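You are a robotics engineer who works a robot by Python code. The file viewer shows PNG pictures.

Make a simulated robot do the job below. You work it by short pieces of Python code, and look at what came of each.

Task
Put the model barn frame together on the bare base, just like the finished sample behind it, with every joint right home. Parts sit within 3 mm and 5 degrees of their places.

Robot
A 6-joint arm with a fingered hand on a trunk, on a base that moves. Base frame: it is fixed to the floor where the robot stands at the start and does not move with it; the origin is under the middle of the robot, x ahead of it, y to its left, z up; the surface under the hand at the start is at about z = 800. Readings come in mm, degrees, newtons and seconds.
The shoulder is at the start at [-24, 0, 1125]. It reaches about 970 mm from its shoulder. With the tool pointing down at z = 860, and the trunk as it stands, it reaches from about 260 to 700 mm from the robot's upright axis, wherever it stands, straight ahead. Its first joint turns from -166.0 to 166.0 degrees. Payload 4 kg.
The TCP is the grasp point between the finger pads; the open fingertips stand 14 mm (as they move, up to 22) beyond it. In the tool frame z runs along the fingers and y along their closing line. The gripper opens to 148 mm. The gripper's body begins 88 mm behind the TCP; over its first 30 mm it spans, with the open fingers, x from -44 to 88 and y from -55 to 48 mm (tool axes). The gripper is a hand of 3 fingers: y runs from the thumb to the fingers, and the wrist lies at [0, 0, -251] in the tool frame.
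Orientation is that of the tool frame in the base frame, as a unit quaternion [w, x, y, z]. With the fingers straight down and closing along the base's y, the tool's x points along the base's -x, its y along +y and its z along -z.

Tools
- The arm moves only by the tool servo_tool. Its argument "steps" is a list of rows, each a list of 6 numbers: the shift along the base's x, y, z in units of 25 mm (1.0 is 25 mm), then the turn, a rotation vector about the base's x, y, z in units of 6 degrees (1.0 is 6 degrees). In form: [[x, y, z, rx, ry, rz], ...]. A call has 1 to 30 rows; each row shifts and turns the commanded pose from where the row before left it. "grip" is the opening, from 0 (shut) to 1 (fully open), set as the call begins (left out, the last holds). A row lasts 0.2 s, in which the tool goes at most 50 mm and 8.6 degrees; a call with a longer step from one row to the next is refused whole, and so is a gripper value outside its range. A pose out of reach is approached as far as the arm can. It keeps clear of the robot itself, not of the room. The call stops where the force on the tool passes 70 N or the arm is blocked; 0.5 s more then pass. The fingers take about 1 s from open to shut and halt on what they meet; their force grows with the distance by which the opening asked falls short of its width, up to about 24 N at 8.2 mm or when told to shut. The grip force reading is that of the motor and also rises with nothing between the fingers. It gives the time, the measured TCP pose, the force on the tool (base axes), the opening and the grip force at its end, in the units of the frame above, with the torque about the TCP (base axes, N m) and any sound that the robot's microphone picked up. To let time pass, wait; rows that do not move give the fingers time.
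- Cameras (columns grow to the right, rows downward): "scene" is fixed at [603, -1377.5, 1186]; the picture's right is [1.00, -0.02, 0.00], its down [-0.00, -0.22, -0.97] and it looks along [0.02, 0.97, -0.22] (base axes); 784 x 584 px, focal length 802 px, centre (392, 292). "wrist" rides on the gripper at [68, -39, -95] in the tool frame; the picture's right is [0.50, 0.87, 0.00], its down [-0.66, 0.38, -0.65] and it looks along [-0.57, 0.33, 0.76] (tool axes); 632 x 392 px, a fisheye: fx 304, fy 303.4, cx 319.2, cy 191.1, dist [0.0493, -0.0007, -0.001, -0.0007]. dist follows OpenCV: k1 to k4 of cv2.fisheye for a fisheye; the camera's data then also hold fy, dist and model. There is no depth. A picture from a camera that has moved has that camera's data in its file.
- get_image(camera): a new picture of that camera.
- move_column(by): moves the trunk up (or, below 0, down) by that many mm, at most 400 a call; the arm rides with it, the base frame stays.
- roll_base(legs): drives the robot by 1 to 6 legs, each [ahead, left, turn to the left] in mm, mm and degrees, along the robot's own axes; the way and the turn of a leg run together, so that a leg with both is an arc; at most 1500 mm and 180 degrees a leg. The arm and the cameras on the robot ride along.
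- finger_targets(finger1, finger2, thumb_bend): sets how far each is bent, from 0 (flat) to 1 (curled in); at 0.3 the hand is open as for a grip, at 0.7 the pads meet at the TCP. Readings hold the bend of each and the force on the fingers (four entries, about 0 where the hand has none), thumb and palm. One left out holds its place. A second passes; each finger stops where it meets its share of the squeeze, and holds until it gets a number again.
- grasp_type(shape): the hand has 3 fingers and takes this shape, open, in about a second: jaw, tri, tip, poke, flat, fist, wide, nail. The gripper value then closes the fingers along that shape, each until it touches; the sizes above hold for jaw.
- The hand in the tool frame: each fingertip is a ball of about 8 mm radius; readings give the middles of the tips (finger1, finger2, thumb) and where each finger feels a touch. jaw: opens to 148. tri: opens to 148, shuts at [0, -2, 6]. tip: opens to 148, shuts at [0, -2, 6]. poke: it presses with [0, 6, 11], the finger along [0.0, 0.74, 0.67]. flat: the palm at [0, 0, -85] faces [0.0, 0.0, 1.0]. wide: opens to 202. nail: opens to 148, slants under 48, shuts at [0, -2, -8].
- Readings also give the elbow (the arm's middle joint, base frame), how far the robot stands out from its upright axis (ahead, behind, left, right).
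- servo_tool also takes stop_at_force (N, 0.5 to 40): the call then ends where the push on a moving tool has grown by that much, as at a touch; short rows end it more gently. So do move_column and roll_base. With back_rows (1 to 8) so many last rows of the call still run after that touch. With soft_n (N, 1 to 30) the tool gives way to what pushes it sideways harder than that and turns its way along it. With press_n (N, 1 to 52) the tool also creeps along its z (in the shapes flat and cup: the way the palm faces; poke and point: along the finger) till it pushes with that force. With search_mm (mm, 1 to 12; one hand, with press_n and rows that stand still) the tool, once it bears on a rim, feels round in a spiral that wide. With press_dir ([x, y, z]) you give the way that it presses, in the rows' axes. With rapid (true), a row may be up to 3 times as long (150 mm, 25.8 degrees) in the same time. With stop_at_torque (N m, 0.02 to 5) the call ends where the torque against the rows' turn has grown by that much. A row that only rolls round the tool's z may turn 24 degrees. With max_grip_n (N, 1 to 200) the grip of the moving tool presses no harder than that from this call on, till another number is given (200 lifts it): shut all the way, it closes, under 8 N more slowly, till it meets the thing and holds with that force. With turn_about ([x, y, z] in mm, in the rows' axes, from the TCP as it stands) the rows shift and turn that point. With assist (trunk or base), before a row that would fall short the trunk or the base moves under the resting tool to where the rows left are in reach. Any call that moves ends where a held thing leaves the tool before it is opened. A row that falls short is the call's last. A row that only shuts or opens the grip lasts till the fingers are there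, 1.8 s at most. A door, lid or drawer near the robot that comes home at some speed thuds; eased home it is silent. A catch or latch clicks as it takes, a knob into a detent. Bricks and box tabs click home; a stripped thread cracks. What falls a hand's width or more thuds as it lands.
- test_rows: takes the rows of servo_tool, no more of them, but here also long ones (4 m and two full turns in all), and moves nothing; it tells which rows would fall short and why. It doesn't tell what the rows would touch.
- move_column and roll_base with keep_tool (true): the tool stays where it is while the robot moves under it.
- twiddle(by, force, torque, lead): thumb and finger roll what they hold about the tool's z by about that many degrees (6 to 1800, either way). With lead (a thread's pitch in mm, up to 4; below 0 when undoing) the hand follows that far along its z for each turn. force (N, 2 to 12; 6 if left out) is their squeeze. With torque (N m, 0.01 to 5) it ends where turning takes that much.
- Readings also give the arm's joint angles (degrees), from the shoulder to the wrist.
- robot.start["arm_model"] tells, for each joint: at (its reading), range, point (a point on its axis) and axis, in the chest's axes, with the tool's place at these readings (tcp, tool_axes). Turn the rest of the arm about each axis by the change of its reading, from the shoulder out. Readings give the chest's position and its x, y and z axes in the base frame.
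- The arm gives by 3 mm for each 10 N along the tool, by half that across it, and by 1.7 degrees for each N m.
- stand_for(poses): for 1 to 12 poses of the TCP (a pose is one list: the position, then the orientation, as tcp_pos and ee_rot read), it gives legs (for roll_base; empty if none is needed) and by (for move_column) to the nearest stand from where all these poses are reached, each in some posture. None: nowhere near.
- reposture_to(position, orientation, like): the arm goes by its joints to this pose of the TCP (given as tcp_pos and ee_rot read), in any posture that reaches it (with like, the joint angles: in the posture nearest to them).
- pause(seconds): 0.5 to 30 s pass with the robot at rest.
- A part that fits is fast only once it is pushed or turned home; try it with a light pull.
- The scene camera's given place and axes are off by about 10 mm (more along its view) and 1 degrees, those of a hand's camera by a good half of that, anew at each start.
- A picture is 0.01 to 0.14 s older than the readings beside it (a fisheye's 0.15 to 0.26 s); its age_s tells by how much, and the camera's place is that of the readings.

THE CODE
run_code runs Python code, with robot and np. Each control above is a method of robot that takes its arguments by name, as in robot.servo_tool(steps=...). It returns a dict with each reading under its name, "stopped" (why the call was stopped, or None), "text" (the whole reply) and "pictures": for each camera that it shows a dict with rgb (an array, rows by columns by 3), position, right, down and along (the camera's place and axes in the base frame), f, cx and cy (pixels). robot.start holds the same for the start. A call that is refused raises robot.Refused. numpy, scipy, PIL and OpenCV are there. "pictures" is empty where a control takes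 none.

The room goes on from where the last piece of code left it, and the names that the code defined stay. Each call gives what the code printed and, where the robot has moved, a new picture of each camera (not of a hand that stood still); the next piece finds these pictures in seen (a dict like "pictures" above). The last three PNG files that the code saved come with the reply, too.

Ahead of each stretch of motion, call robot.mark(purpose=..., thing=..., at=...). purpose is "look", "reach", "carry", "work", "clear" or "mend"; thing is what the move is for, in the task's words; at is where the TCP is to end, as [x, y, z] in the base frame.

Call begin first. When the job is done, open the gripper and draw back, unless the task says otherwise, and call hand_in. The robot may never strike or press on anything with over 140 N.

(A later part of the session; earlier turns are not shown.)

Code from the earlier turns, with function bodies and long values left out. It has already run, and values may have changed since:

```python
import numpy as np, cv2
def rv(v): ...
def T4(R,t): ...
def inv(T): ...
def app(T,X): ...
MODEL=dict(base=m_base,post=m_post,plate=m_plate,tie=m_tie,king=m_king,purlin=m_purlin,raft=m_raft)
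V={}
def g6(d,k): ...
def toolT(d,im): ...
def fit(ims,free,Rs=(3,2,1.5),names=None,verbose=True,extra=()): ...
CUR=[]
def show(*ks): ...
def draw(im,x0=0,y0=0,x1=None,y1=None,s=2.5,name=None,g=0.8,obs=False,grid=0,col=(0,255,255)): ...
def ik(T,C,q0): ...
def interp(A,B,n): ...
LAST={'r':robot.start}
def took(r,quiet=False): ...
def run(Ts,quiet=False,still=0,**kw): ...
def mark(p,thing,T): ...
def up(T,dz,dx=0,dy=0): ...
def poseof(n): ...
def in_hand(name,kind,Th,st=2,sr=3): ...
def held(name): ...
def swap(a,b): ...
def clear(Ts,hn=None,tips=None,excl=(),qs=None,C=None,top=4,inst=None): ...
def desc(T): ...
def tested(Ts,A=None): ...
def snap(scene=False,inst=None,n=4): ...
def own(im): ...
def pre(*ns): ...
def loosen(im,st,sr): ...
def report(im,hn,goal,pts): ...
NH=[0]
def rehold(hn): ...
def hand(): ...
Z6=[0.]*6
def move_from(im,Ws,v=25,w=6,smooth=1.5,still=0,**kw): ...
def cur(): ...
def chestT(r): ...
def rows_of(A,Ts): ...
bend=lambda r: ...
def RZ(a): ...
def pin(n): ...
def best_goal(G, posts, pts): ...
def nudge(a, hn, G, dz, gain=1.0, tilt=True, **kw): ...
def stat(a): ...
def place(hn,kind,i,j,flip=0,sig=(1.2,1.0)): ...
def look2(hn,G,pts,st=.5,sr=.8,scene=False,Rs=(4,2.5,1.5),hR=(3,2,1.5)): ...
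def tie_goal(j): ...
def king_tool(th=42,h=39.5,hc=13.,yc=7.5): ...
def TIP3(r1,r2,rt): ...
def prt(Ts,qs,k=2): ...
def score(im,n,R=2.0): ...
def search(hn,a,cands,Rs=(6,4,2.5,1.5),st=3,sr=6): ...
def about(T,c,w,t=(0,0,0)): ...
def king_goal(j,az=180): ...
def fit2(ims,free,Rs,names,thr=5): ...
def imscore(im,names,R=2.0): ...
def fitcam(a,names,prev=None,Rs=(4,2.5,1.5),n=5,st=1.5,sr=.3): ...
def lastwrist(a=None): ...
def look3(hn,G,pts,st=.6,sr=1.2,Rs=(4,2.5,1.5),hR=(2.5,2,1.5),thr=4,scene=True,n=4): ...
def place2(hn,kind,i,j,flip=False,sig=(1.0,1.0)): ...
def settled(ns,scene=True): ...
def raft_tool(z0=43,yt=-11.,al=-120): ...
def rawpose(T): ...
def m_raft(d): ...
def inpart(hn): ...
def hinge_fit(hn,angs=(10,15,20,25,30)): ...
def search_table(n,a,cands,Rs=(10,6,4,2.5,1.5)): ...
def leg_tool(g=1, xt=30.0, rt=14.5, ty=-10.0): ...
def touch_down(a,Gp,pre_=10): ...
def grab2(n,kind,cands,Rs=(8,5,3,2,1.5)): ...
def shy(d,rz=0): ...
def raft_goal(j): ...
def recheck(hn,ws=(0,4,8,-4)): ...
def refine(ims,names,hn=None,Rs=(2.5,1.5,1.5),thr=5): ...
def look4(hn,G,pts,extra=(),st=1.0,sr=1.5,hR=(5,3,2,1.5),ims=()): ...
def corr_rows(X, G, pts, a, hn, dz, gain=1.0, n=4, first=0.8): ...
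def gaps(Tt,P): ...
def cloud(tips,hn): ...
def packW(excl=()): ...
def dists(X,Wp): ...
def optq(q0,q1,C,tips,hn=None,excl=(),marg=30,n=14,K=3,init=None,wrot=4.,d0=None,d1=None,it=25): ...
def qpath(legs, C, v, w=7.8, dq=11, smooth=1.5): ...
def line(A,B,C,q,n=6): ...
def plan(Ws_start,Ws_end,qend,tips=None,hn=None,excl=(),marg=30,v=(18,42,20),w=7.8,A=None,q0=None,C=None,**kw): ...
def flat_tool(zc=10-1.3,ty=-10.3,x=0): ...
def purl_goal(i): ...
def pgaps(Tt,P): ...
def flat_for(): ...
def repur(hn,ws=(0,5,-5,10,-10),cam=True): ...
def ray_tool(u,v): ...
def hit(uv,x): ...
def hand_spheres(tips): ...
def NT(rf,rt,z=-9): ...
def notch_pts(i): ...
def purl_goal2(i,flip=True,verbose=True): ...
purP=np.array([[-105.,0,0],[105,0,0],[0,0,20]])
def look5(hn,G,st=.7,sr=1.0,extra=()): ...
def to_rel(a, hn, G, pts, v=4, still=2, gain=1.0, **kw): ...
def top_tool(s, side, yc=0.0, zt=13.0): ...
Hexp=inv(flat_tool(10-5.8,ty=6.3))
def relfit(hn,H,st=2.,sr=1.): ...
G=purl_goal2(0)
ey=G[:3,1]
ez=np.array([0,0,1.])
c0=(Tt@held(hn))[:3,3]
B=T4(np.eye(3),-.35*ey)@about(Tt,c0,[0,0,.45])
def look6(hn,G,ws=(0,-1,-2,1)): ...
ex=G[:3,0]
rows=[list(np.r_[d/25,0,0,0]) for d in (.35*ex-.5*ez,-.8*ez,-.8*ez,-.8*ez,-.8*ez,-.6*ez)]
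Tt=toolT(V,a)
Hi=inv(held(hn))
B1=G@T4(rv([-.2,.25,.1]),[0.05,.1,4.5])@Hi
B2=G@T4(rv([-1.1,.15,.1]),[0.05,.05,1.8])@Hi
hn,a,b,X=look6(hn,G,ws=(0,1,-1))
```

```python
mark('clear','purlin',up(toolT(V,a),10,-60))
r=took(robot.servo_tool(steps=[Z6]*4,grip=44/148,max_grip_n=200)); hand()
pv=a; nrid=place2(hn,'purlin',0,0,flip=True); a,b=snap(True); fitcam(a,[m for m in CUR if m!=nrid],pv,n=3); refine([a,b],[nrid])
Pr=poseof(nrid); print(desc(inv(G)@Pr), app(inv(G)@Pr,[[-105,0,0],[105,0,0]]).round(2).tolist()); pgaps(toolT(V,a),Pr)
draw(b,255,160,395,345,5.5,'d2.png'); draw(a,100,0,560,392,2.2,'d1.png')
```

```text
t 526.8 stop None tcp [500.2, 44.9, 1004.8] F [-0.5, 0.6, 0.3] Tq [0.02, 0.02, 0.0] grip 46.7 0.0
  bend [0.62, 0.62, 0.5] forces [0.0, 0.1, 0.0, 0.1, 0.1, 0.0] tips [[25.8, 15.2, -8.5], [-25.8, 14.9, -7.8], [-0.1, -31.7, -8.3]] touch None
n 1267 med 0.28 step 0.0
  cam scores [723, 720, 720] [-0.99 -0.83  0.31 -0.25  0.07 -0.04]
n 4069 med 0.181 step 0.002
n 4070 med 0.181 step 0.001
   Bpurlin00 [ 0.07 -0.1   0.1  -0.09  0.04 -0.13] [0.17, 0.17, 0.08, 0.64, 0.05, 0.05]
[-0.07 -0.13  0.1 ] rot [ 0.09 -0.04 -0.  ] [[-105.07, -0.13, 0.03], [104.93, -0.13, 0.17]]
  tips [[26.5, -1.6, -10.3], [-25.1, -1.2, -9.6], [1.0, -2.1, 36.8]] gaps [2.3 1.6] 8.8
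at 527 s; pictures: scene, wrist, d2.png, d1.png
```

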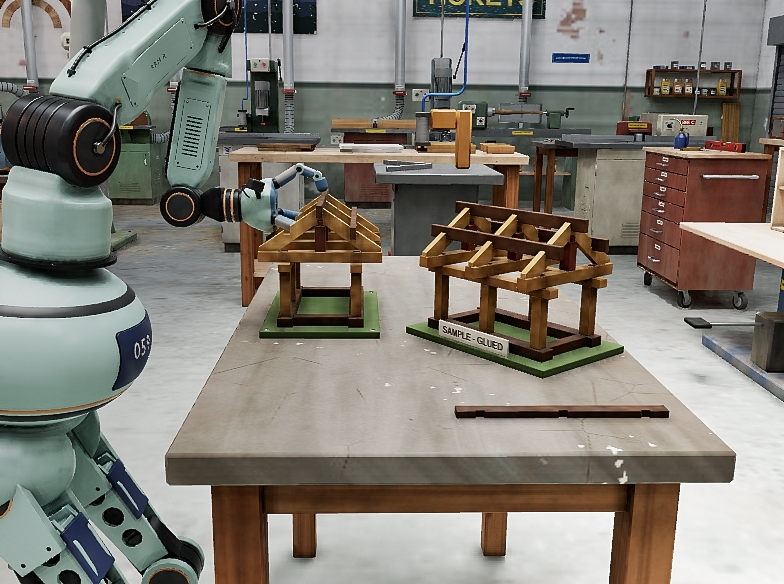

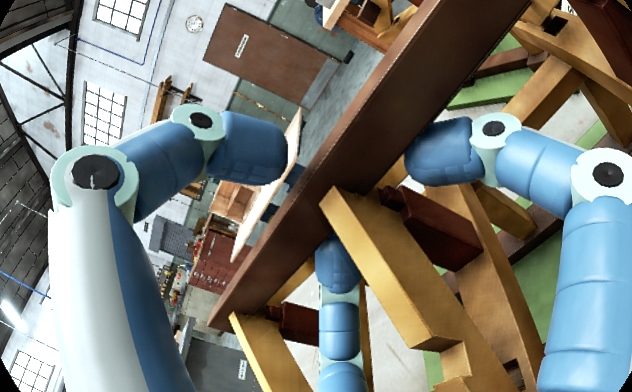

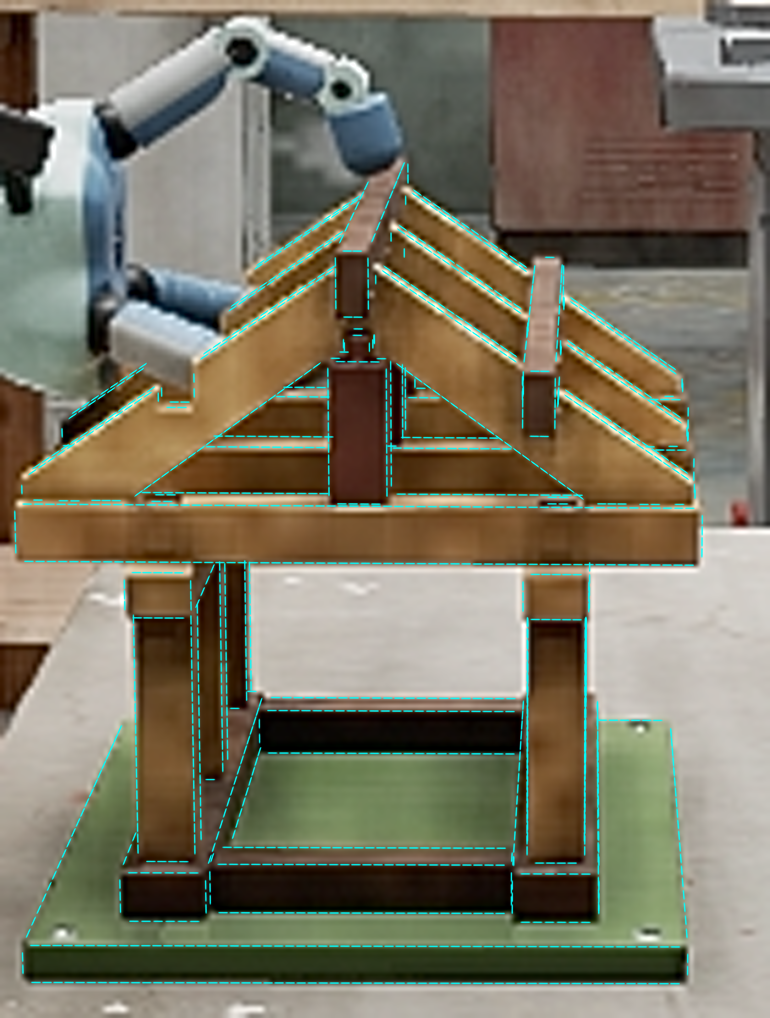

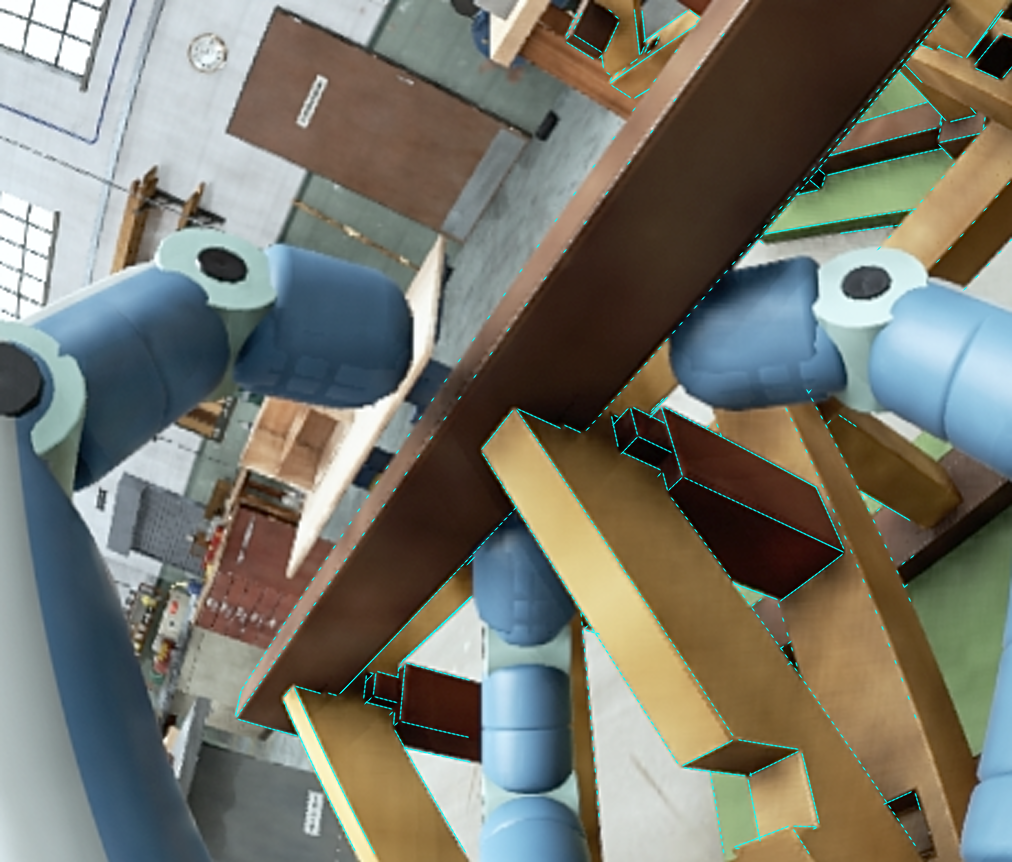

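```python
C=chestT(LAST['r']); A=cur(); PU=poseof('U2'); print(desc(PU)); Tp=PU@flat_tool(3.0,ty=-1)
qp,e=ik(Tp,C,np.array([16,74,0,29,2,71,72.])); print(qp.round(),e)
Th=up(Tp,42)
Ts,qs,c=plan(up(A,-.5,-32),[up(Tp,90),Th],qp,tips=NT(31,31),marg=38,v=(11,45,24))
ok=tested(Ts); print(np.array([t[:3,3] for t in Ts[::2]]).round().astype(int).tolist()); print(qs[::3].round().astype(int).tolist())
clear(Ts[4:],tips=NT(31,31),qs=qs[4:],C=C,top=6); clear(Ts[9:],tips=NT(31,31),qs=qs[9:],C=C,top=6)
```

```text
[ 832.91 -440.95  804.09] rot [-89.99  -1.35   1.35]
[17. 74.  0. 29.  2. 69. 71.] 6.66046398744956e-13
  cost 57445 ends 12.4 86.8
  rows 38 min [ -72.   25.    0.   32. -114.   71.    7.] max [ 17.  70.   0. 144.   2. 104.  71.] end [17. 70.  0. 32.  2. 71. 71.]
  clear: Braft00-f22 6.7 @1, Bpurlin00-f21 10.7 @2, Bking00-f22 15.8 @0, Braft0-1-f11 20.7 @3, Btie00-palm 33.3 @0, Bking0-1-f11 34.0 @2
  test: every row is in reach
[[498, 46, 1004], [477, 46, 1003], [476, 20, 1037], [481, -24, 1080], [487, -66, 1108], [496, -104, 1120], [511, -136, 1121], [533, -166, 1114], [559, -197, 1102], [588, -231, 1088], [617, -265, 1072], [645, -298, 1054], [673, -325, 1034], [702, -348, 1011], [734, -367, 985], [767, -385, 957], [800, -407, 927], [828, -433, 898], [833, -438, 856]]
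[[-67, 46, 0, 141, -114, 102, 7], [-72, 45, 0, 143, -107, 102, 10], [-70, 35, 0, 144, -95, 104, 20], [-64, 28, 0, 142, -85, 104, 29], [-55, 25, 0, 134, -77, 102, 37], [-43, 26, 0, 123, -71, 98, 43], [-31, 28, 0, 111, -65, 94, 47], [-19, 32, 0, 97, -57, 89, 51], [-9, 37, 0, 83, -46, 85, 54], [-1, 43, 0, 69, -33, 81, 58], [7, 51, 0, 54, -19, 78, 62], [14, 61, 0, 39, -4, 76, 68], [17, 69, 0, 32, 2, 72, 71]]
  clear: Bpurlin00-f21 10.7 @0, Braft00-f22 11.0 @0, Braft0-1-f11 20.7 @1, Bking00-f21 25.5 @0, Bking0-1-f11 34.0 @0, Spurlin-10-cam 35.7 @26
  clear: Braft00-wr 26.3 @6, Bpurlin00-cam 28.5 @8, Spurlin-10-cam 35.7 @21, Braft0-1-palm 38.0 @5, U2-f12 39.6 @28, Sraft0-1-cam 48.0 @20
at 527 s; pictures: scene, wrist
```

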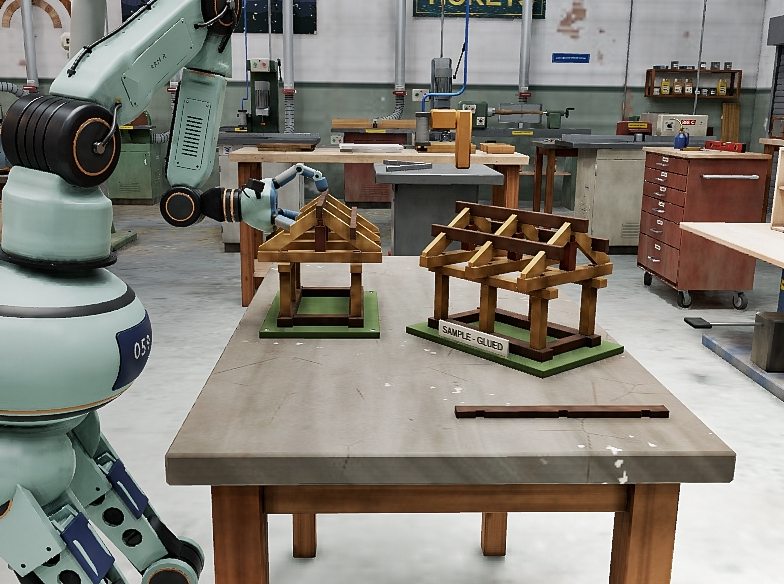

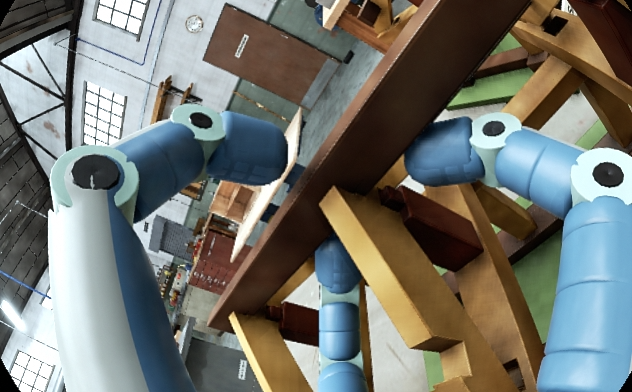

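```python
q=np.array(LAST['r']['joint angles'],float)
L0=line(A,up(A,-.5,-26),C,q); L1=line(up(A,-.5,-26),up(A,42,-40),C,L0[-1]); L3=line(up(Tp,90),Th,C,qp)
L2=optq(L1[-1],L3[0],C,NT(31,31),None,(),42)
Ts,qs=qpath([L0,L1,L2,L3],C,(11,20,45,24))
c=clear(Ts[3:],tips=NT(31,31),qs=qs[3:],C=C,top=6); clear(Ts[7:],tips=NT(31,31),qs=qs[7:],C=C,top=6); ok=tested(Ts); print(np.array([t[:3,3] for t in Ts[:10]]).round().astype(int).tolist())
if ok and c>8:
    r=took(robot.servo_tool(steps=rows_of(A,Ts[:6])))
    mark('reach','purlin',Tp)
    r=run(Ts[6:],still=2); hand(); print(desc(inv(Th)@cur()))
    a,b=snap(True); draw(a,0,0,632,392,1.6,'d1.png')
```

```text
cost 56324 ends 29.6 86.8
  rows 40 min [ -74.   29.    0.   32. -114.   71.    5.] max [ 17.  70.   0. 145.   2. 107.  71.] end [17. 70.  0. 32.  2. 71. 71.]
  clear: Braft00-f22 14.2 @0, Bpurlin00-f12 19.1 @0, Bking00-f22 26.7 @0, Braft01-wr 29.3 @12, Braft0-1-cam 31.3 @15, Spurlin-10-cam 39.5 @29
  clear: Braft01-wr 29.3 @8, Braft0-1-cam 31.3 @11, Bpurlin00-f11 31.8 @0, Spurlin-10-cam 39.5 @25, U2-f12 39.6 @32, Braft00-f21 42.0 @0
  test: every row is in reach
[[498, 46, 1004], [488, 46, 1004], [478, 46, 1006], [470, 46, 1019], [465, 45, 1037], [468, 41, 1056], [479, 31, 1076], [489, 19, 1094], [498, 7, 1110], [507, -6, 1123]]
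t 528.5 stop None tcp [465.7, 41.5, 1056.6] F [-0.3, 0.1, 0.0] Tq [0.02, 0.01, -0.01] grip 46.7 0.0
t 532.5 stop None tcp [687.0, -210.1, 1061.7] F [-0.1, -0.7, -0.3] Tq [0.02, 0.03, -0.02] grip 46.7 0.0
t 536.2 stop None tcp [832.6, -438.2, 847.1] F [0.0, -0.1, 1.0] Tq [0.0, -0.01, 0.01] grip 46.7 0.1
  bend [0.62, 0.62, 0.5] forces [0.1, 0.0, 0.1, 0.0, 0.1, 0.1] tips [[25.8, 15.2, -8.5], [-25.8, 14.9, -7.8], [-0.5, -30.2, -7.8]] touch None
[0.38 1.1  0.98] rot [ 0.19 -0.01  0.09]
at 536 s; pictures: scene, wrist, d1.png
```

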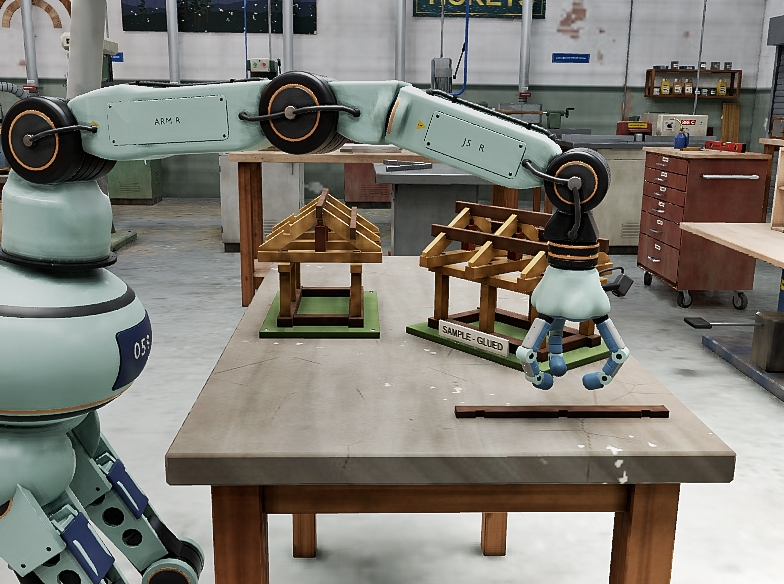

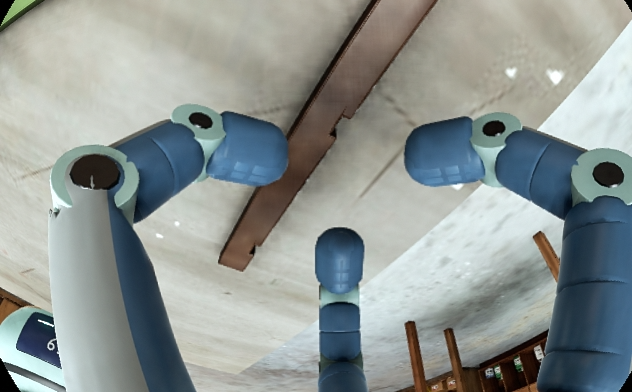

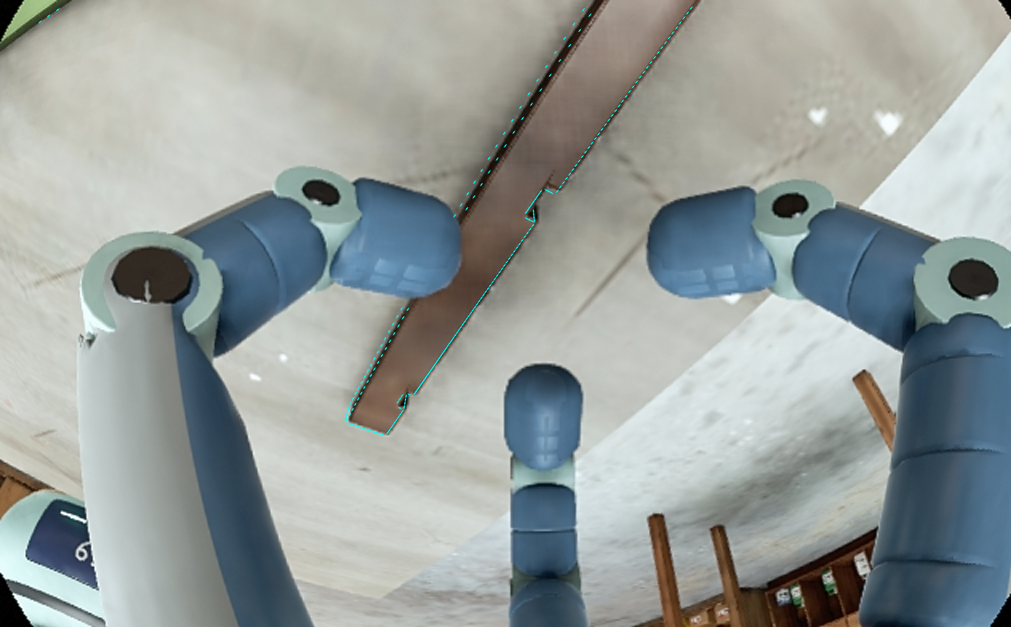

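```python
loosen(a,1.2,.2); k='im%d'%a['id']
fit([a,b],lambda q:q.split('.')[0] in('U2',k),Rs=(5,3,2,1.5),names=['U2']); show('U2',k)
PU=poseof('U2'); Tp=PU@flat_tool(3.0,ty=-1); print(desc(inv(PU)@toolT(V,a)))
mark('reach','purlin',Tp)
r=move_from(a,[up(Tp,14),Tp],v=11,still=2)
def camrel(U):
    a=snap(); k='im%d'%a['id']; res=[]
    for dx in (-2,-1,0,1,2):
        loosen(a,2.,.15)
        for i,v in enumerate(np.r_[dx,0,0,0,0,0]+np.r_[0,g6(V,'im%d'%pv['id'])[1:3],0,0,0]): V[f'{k}.{i}']=v
        fit([a],own(a),Rs=(3,2,1.5,1.5),names=[U],verbose=False); res.append((score(a,U),g6(V,k),(inv(poseof(U))@toolT(V,a))[:3,3]))
    res.sort(key=lambda t:-t[0]); print([(round(s),p.round(2).tolist()) for s,g,p in res])
    for i in range(6): V[f'{k}.{i}']=res[0][1][i]
    print(desc(inv(poseof(U))@toolT(V,a))); return a
pv=a; a=camrel('U2'); draw(a,320,165,380,225,15,'d1.png')
```

```text
n 473 med 0.113 step 0.004
U2.x=832.90(0.22)  U2.y=-430.58(0.18)  U2.a=1.71(0.10)  im318.0=-0.82(0.27)  im318.1=-1.29(0.26)  im318.2=0.11(0.36)  im318.3=0.02(0.19)  im318.4=-0.05(0.12)  im318.5=0.09(0.11)
[ -0.74 -41.91   2.82] rot [-89.8    0.08   0.18]
t 537.9 stop None tcp [833.9, -437.8, 805.8] F [0.6, 1.2, 0.2] Tq [0.0, 0.0, 0.03] grip 46.7 0.1
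[(189, [1.6, -1.53, 3.34]), (189, [1.61, -1.53, 3.33]), (188, [1.61, -1.53, 3.33]), (188, [1.61, -1.52, 3.33]), (188, [1.61, -1.53, 3.33])]
[ 1.6  -1.53  3.34] rot [-89.81   0.12   0.11]
at 538 s; pictures: scene, wrist, d1.png
```

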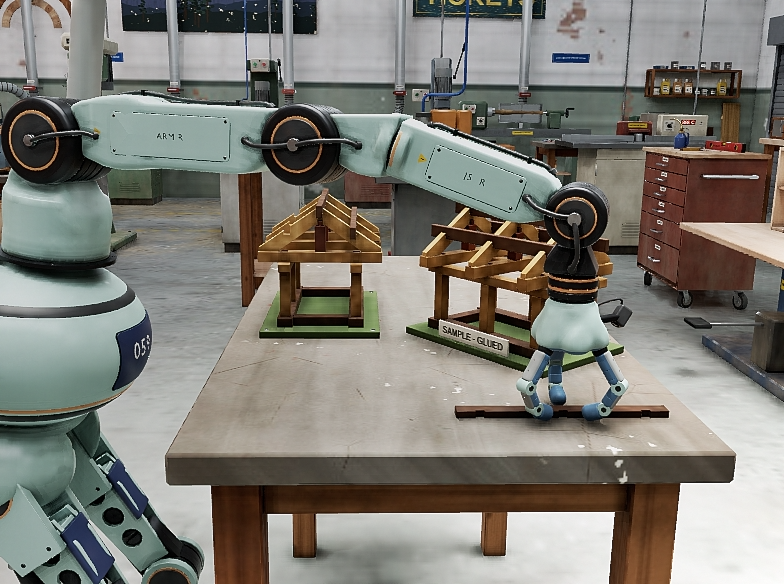

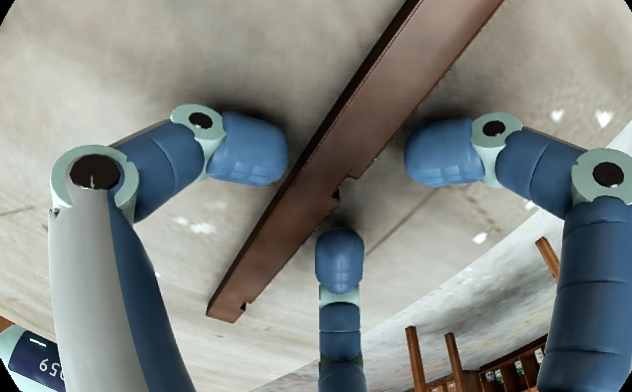

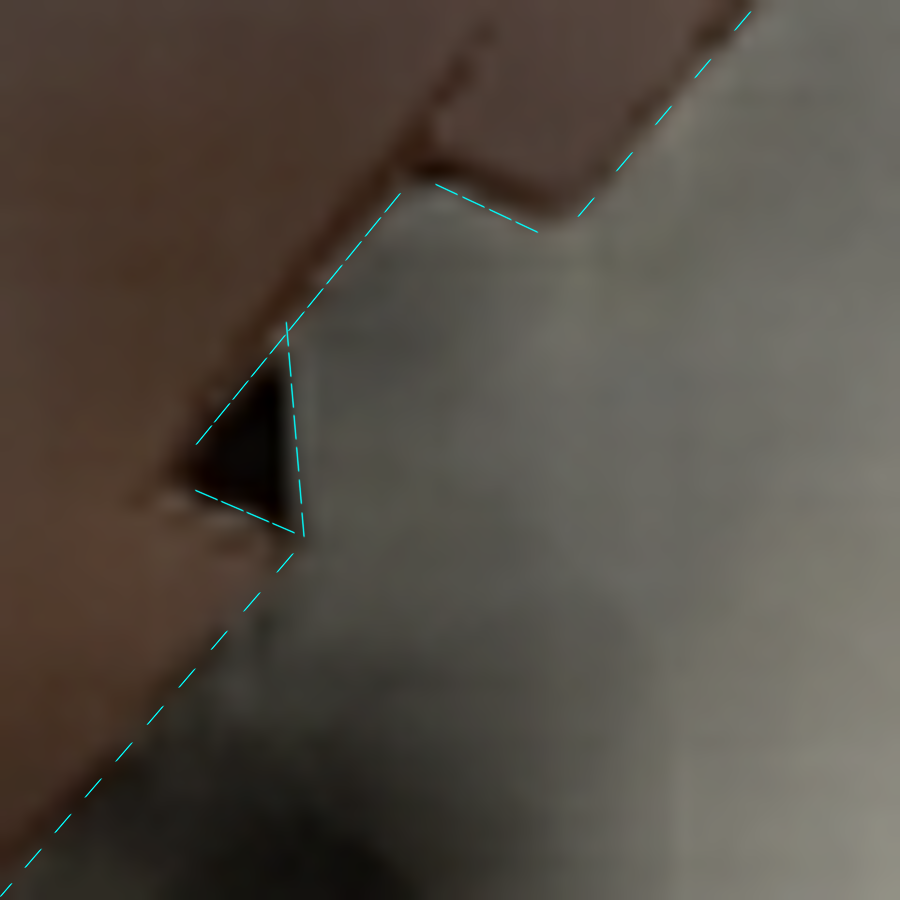

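```python
d=-PU[:3,0]*1.4
r=took(robot.servo_tool(steps=[list(np.r_[d/25,0,0,0])]+[Z6]*7,press_n=2.5)); hand()
pv=a; a=camrel('U2')
```

```text
t 539.8 stop None tcp [833.2, -438.2, 799.1] F [-0.9, -0.3, 3.4] Tq [0.0, 0.03, 0.01] grip 47.1 1.6
  bend [0.62, 0.62, 0.5] forces [0.9, 1.9, 0.0, 0.0, 0.2, 0.0] tips [[25.7, 14.3, -8.4], [-26.2, 15.3, -8.8], [-0.5, -30.2, -7.8]] touch [[22.3, 12.6, 0.2], [-21.6, 15.3, 0.1], None]
[(193, [-0.03, 5.17, 3.74]), (191, [-0.25, 5.22, 3.72]), (190, [-0.27, 5.22, 3.72]), (190, [-0.27, 5.22, 3.72]), (190, [-0.27, 5.22, 3.72])]
[-0.03  5.17  3.74] rot [-89.91   0.12   0.09]
at 540 s; pictures: scene, wrist
```

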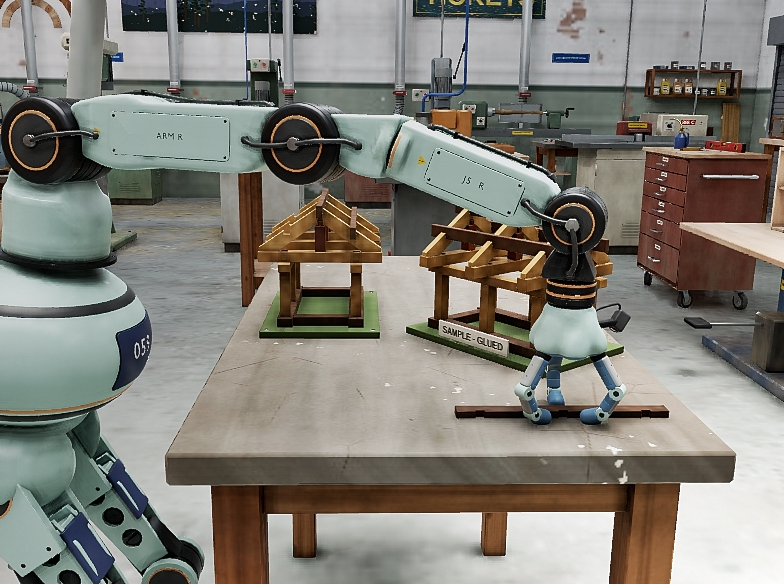

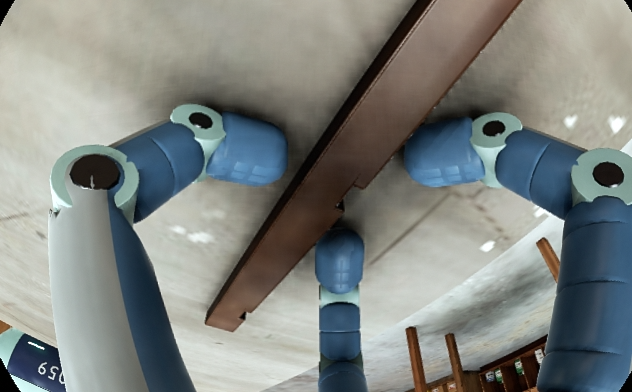

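```python
r=took(robot.servo_tool(steps=[Z6]*9,press_n=2,grip=23.4/148,max_grip_n=9)); hand()
a=snap(); NH[0]+=1; hn='U2h%d_'%NH[0]; in_hand(hn,'purlin',Hexp); swap('U2',hn); a['inst']=list(CUR)
H=search(hn,a,[T4(np.eye(3),[dx,dy,0])@inv(flat_tool(3.3,ty=6.3))@T4(rv([w,0,0]),[0,0,0]) for dx in (-.7,.7) for dy in (0,1.2,2.4) for w in (0,-4)],Rs=(4,2.5,1.5)); inpart(hn); print(desc(inv(H)))
draw(a,180,80,480,350,3.4,'d1.png')
```

```text
t 540.8 stop stopped in row 1: the held thing left the tool; the commanded pose is now the measured one tcp [833.3, -437.9, 798.6] F [-0.5, 0.1, 1.1] Tq [0.02, 0.01, 0.01] grip 28.5 9.4
  bend [0.71, 0.71, 0.54] forces [2.4, 2.3, 0.0, 0.2, 5.3, 0.1] tips [[14.5, 10.6, -10.6], [-14.3, 10.2, -11.2], [0.1, -23.6, -8.7]] touch [[13.4, 3.0, -7.3], [-13.3, 3.5, -6.6], [0.0, -17.4, -9.1]]
  scores [145, 145, 143, 142, 142, 134, 134, 132, 91, 91, 85, 55]
n 185 med 0.166 step 0.006
  tips in part [[14.1, -3.8, -8.0], [-14.7, -4.4, -7.5], [-0.2, -2.3, 26.3]] touch [[13.0, -0.6, -0.3], [-13.7, 0.1, -0.8], [-0.3, -2.6, 20.1]]
[-0.35  6.68  2.79] rot [-89.32   0.14   0.06]
at 541 s; pictures: scene, wrist, d1.png
```

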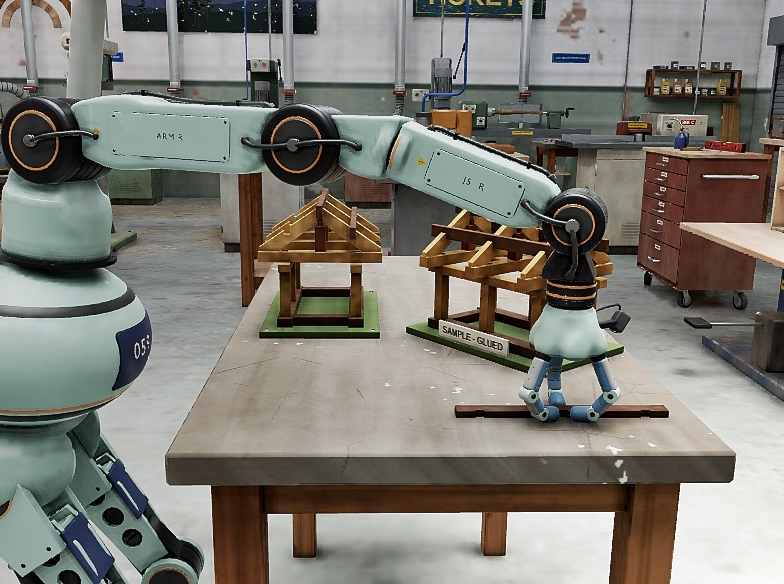

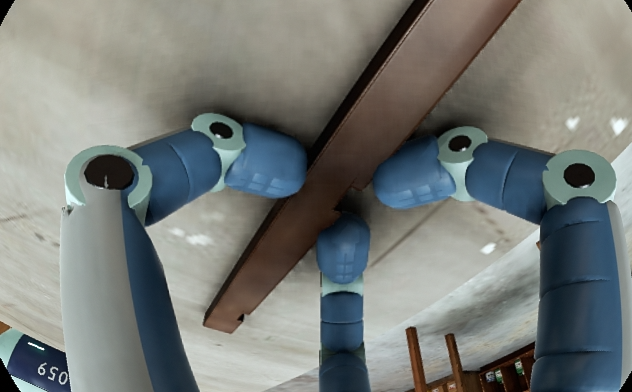

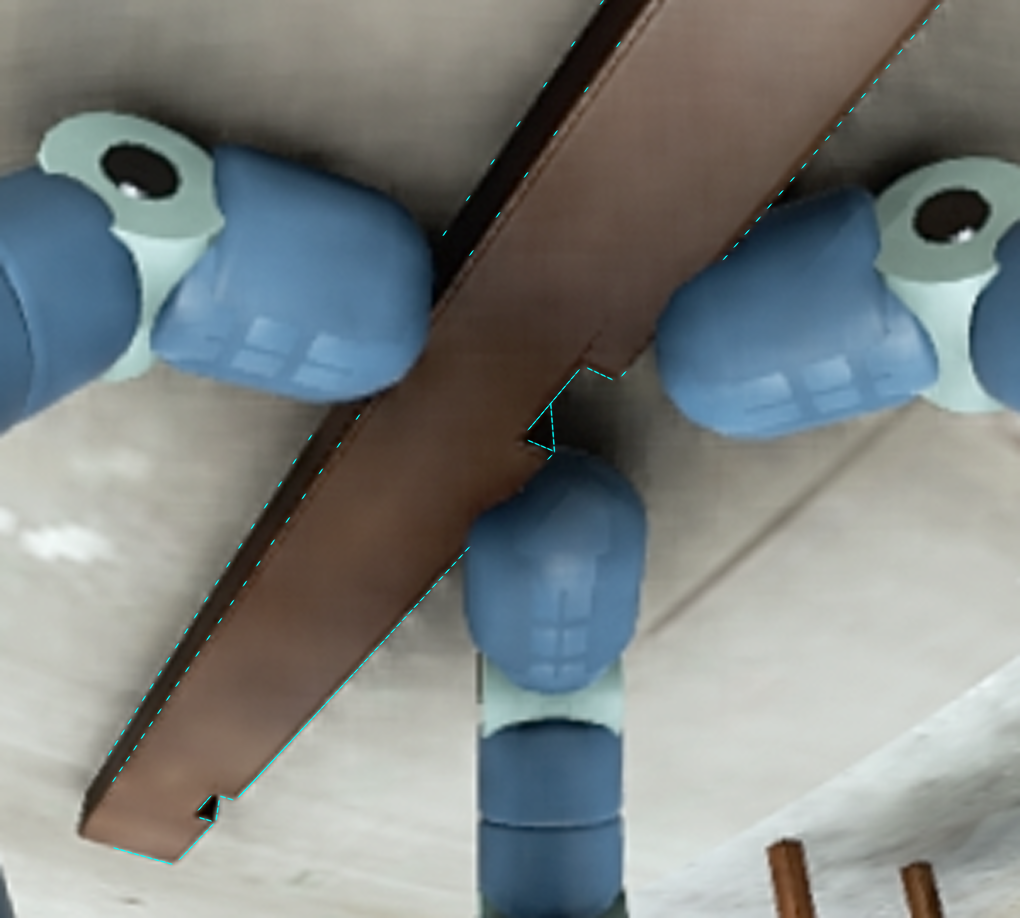

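```python
r=took(robot.servo_tool(steps=[Z6]*5,press_n=2)); hand()
hn,a=repur(hn,ws=(0,4,-4),cam=False); print(desc(inv(held(hn))))
```

```text
t 542.1 stop None tcp [833.2, -438.0, 799.6] F [0.1, 0.0, 3.9] Tq [0.03, 0.0, 0.02] grip 24.7 4.4
  bend [0.71, 0.71, 0.55] forces [3.0, 2.8, 0.1, 0.1, 5.6, 0.0] tips [[13.9, 10.1, -9.7], [-13.7, 9.4, -10.0], [0.0, -23.1, -8.2]] touch [[12.2, 3.0, -4.5], [-12.0, 3.9, -6.6], [0.2, -16.6, -7.8]]
  scores [149, 148, 140, 137, 137, 134]
n 188 med 0.122 step 0.011
  tips in part [[13.8, -4.6, -6.9], [-13.8, -4.9, -6.2], [-0.1, -3.3, 26.3]] touch [[12.1, 0.5, 0.2], [-12.1, -1.5, -0.6], [0.1, -2.9, 19.8]]
  moved [-0.26  1.68 -0.51] rot [0.38 0.04 0.06]
[-0.09  5.02  3.27] rot [-89.7    0.16  -0.02]
at 542 s; pictures: scene, wrist
```

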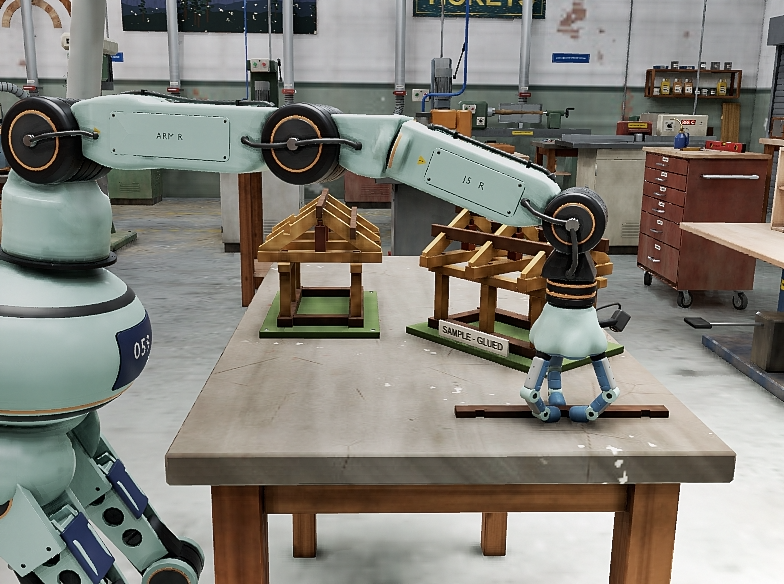

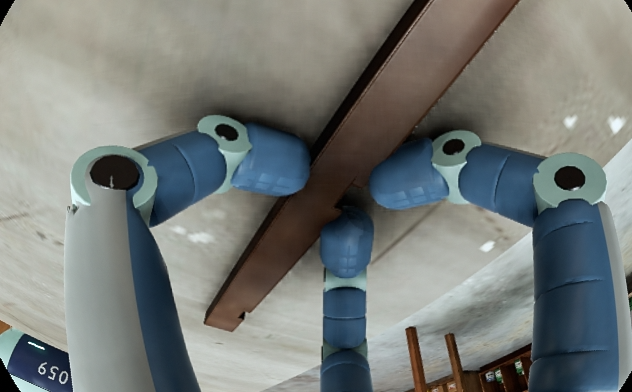

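```python
G=purl_goal2(-1); mark('carry','purlin',G@inv(held(hn)))
r=took(robot.servo_tool(steps=[[0,0,d/25,0,0,0] for d in (2,3,5,7,8,8,7)]+[Z6]*2)); hand()
hn,a=repur(hn,cam=False); print(desc(inv(held(hn))))
draw(a,180,80,480,350,3.4,'d1.png')
```

```text
notches [[-0.17, 0.05, 4.02], [0.2, 0.07, 4.03], [-0.08, 0.57, 3.92]]
t 544.3 stop None tcp [832.5, -438.2, 839.2] F [0.5, -0.1, 0.2] Tq [0.0, 0.01, -0.01] grip 24.0 1.4
  bend [0.7, 0.7, 0.56] forces [0.9, 0.8, 0.0, 0.0, 1.5, 0.1] tips [[14.4, 10.1, -9.4], [-14.5, 10.1, -9.1], [0.4, -22.2, -8.1]] touch [[12.4, 4.0, -0.7], [-12.6, 4.5, -1.1], [0.0, -14.9, -6.6]]
  scores [171, 171, 170, 169, 169, 167, 166, 115, 78, 36]
n 192 med 0.093 step 0.004
  tips in part [[14.5, -11.3, -4.0], [-14.4, -11.0, -4.0], [0.5, -2.6, 27.2]] touch [[12.4, -1.4, -0.0], [-12.6, -2.0, -0.4], [0.1, -2.8, 19.7]]
  moved [-0.14  5.73 -0.35] rot [13.68  0.06 -0.19]
[0.05 0.17 3.69] rot [-103.38   -0.04    0.07]
at 544 s; pictures: scene, wrist, d1.png
```

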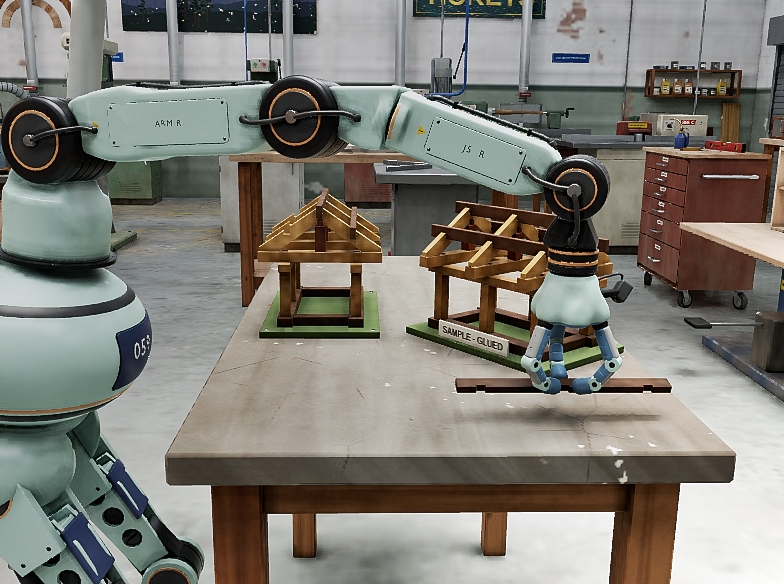

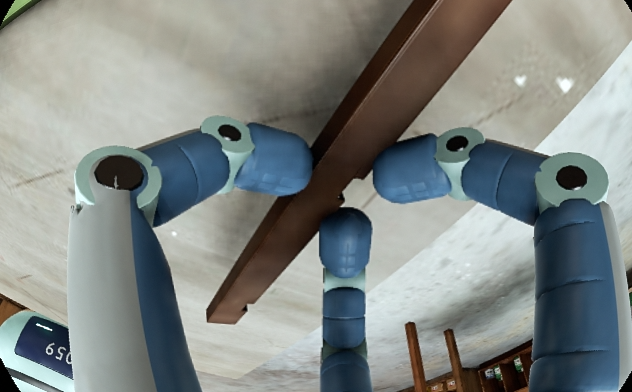

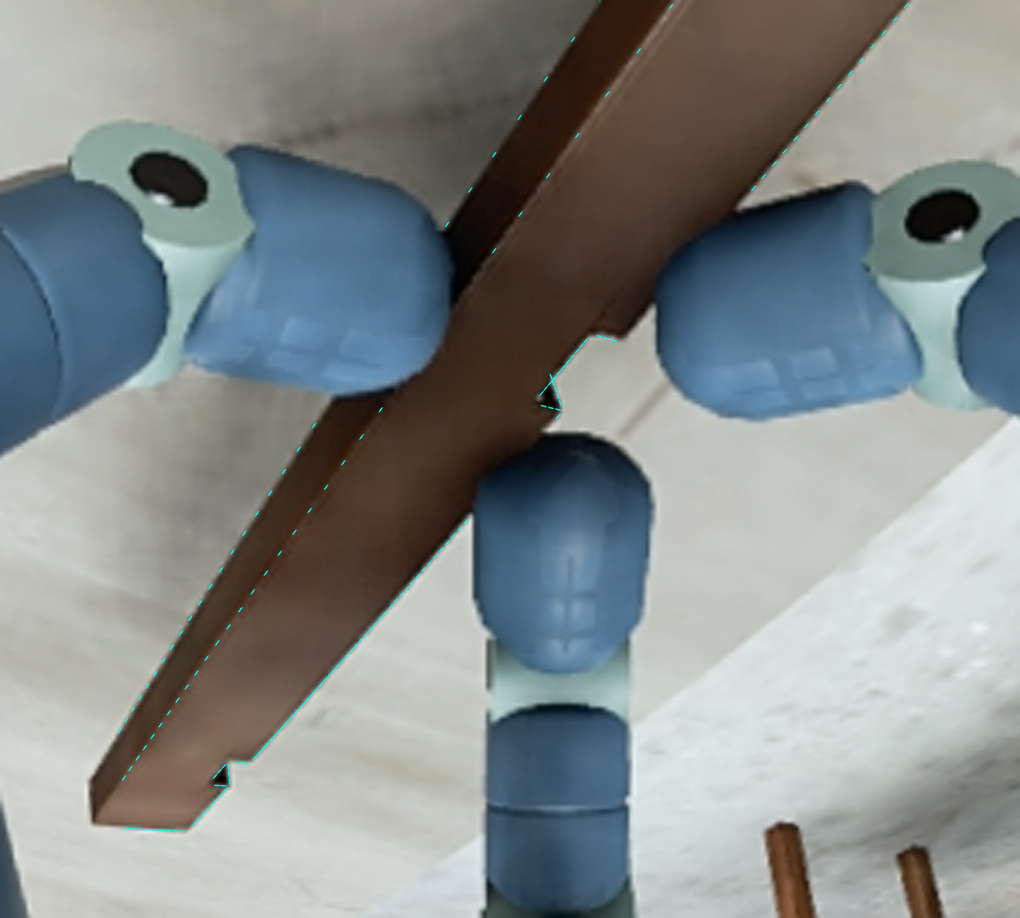

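```python
mark('mend','purlin',up(cur(),-40))
E=np.array(MODEL['purlin'](V).E).reshape(-1,3); low=app(cur()@held(hn),E)[:,2].min()-V['tz']; print(low)
dzs=[-6,-8,-8,-6]; rest=low-28; dzs+=[-rest/2]*2+[-2,-2]
print(dzs)
r=took(robot.servo_tool(steps=[[0,0,d/25,0,0,0] for d in dzs],stop_at_force=3)); hand()
r=took(robot.servo_tool(steps=[Z6]*9,press_n=2.5,grip=35/148)); hand()
hn,a=relfit(hn,inv(flat_tool(3.3,ty=6.5)),st=3,sr=1.5)
draw(a,180,80,480,350,3.4,'d1.png')
```

```text
34.05754778721348
[-6, -8, -8, -6, np.float64(-3.02877389360674), np.float64(-3.02877389360674), -2, -2]
t 547.0 stop stopped in row 8: the force on the tool changed by as much as was asked; the commanded pose now lies on the row's line, as far along as the tool got tcp [833.3, -437.7, 805.1] F [-0.5, -0.6, -0.8] Tq [0.02, 0.0, -0.06] grip 24.1 2.8
  bend [0.7, 0.7, 0.56] forces [1.7, 1.7, 0.0, 0.0, 3.3, 0.0] tips [[14.4, 10.1, -9.4], [-14.5, 10.1, -9.1], [0.4, -22.2, -8.1]] touch [[13.2, 3.8, -2.8], [-14.2, 4.0, -2.6], [0.2, -17.1, -5.8]]
t 549.5 stop None tcp [832.8, -437.8, 800.9] F [-0.8, 0.5, 2.5] Tq [0.01, -0.01, -0.01] grip 33.7 0.1
  bend [0.65, 0.65, 0.53] forces [1.0, 0.8, 0.0, 0.0, 0.1, 0.1] tips [[21.6, 12.6, -8.7], [-22.4, 12.7, -8.7], [0.1, -26.7, -7.5]] touch [[17.9, 10.5, 0.0], [-17.8, 11.1, -0.4], None]
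  scores [171, 170, 170, 170, 163]
n 220 med 0.151 step 0.007
  tips in part [[21.5, -3.4, -8.9], [-22.5, -3.3, -9.1], [-0.0, -2.3, 30.3]] touch [[17.8, 5.3, -6.8], [-17.9, 5.0, -7.5], None]
[-0.07  5.31  3.67] rot [-89.68   0.01  -0.17]
at 550 s; pictures: scene, wrist, d1.png
```

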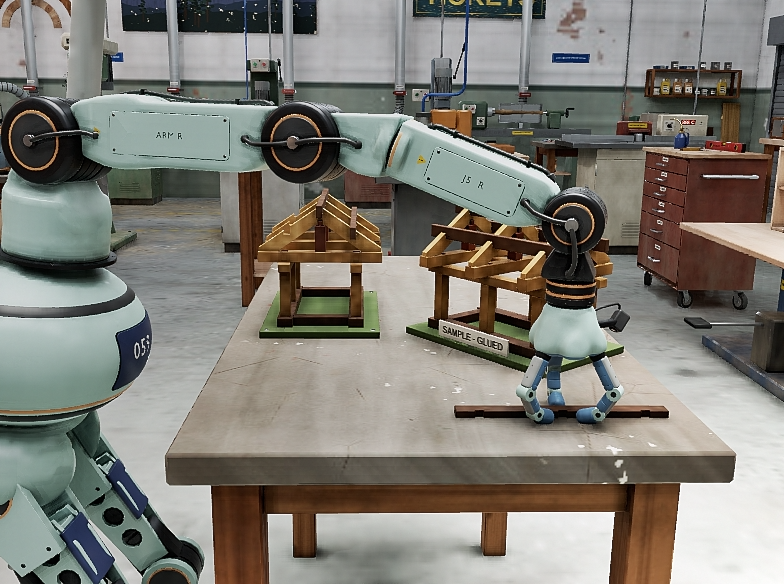

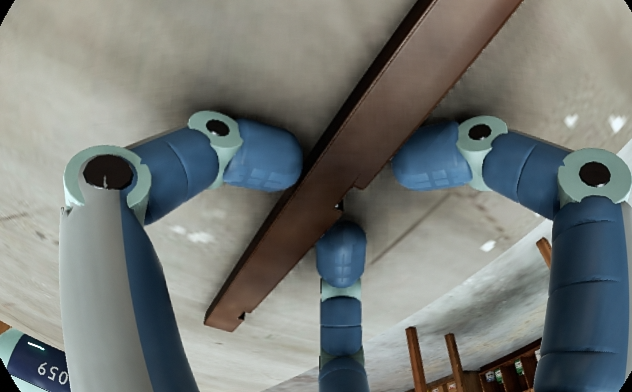

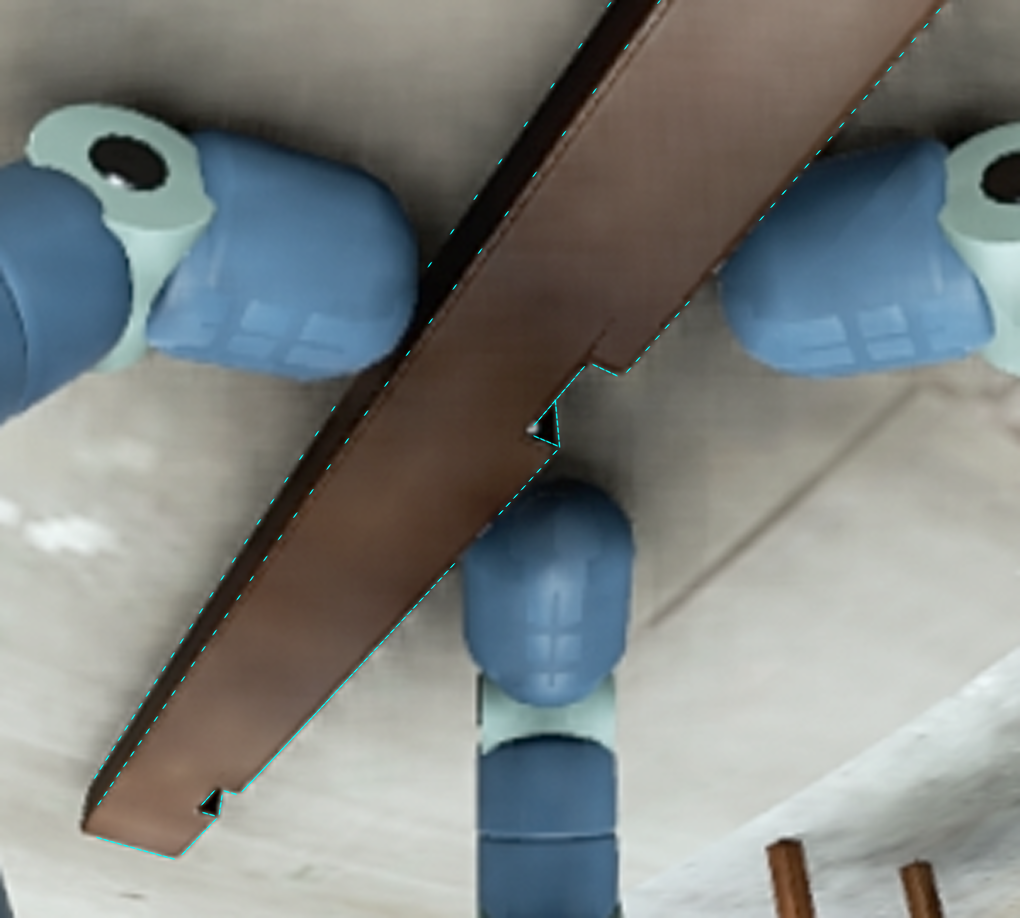

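```python
mark('reach','purlin',cur())
r=took(robot.servo_tool(steps=[Z6]*4,press_n=5)); hand()
hn,a=relfit(hn,T4(np.eye(3),[0,0,-1])@held(hn),st=2,sr=1.)
```

```text
t 550.8 stop None tcp [832.9, -437.9, 800.7] F [0.2, -0.6, 3.5] Tq [-0.01, 0.04, 0.02] grip 34.5 0.1
  bend [0.65, 0.65, 0.53] forces [1.9, 2.2, 0.0, 0.0, 0.6, 0.1] tips [[21.6, 12.6, -8.7], [-22.4, 12.7, -8.7], [0.1, -26.7, -7.5]] touch [[18.0, 11.1, 0.2], [-17.9, 10.9, 0.6], [0.6, -24.2, -0.2]]
  scores [175, 174, 174, 174, 173]
n 221 med 0.126 step 0.0
  tips in part [[21.7, -3.2, -9.0], [-22.3, -3.2, -9.2], [0.1, -2.0, 30.3]] touch [[18.1, 5.7, -7.5], [-17.8, 6.1, -7.4], [0.7, 5.3, 27.8]]
[0.1  5.5  3.57] rot [-90.06  -0.02  -0.12]
at 551 s; pictures: scene, wrist
```

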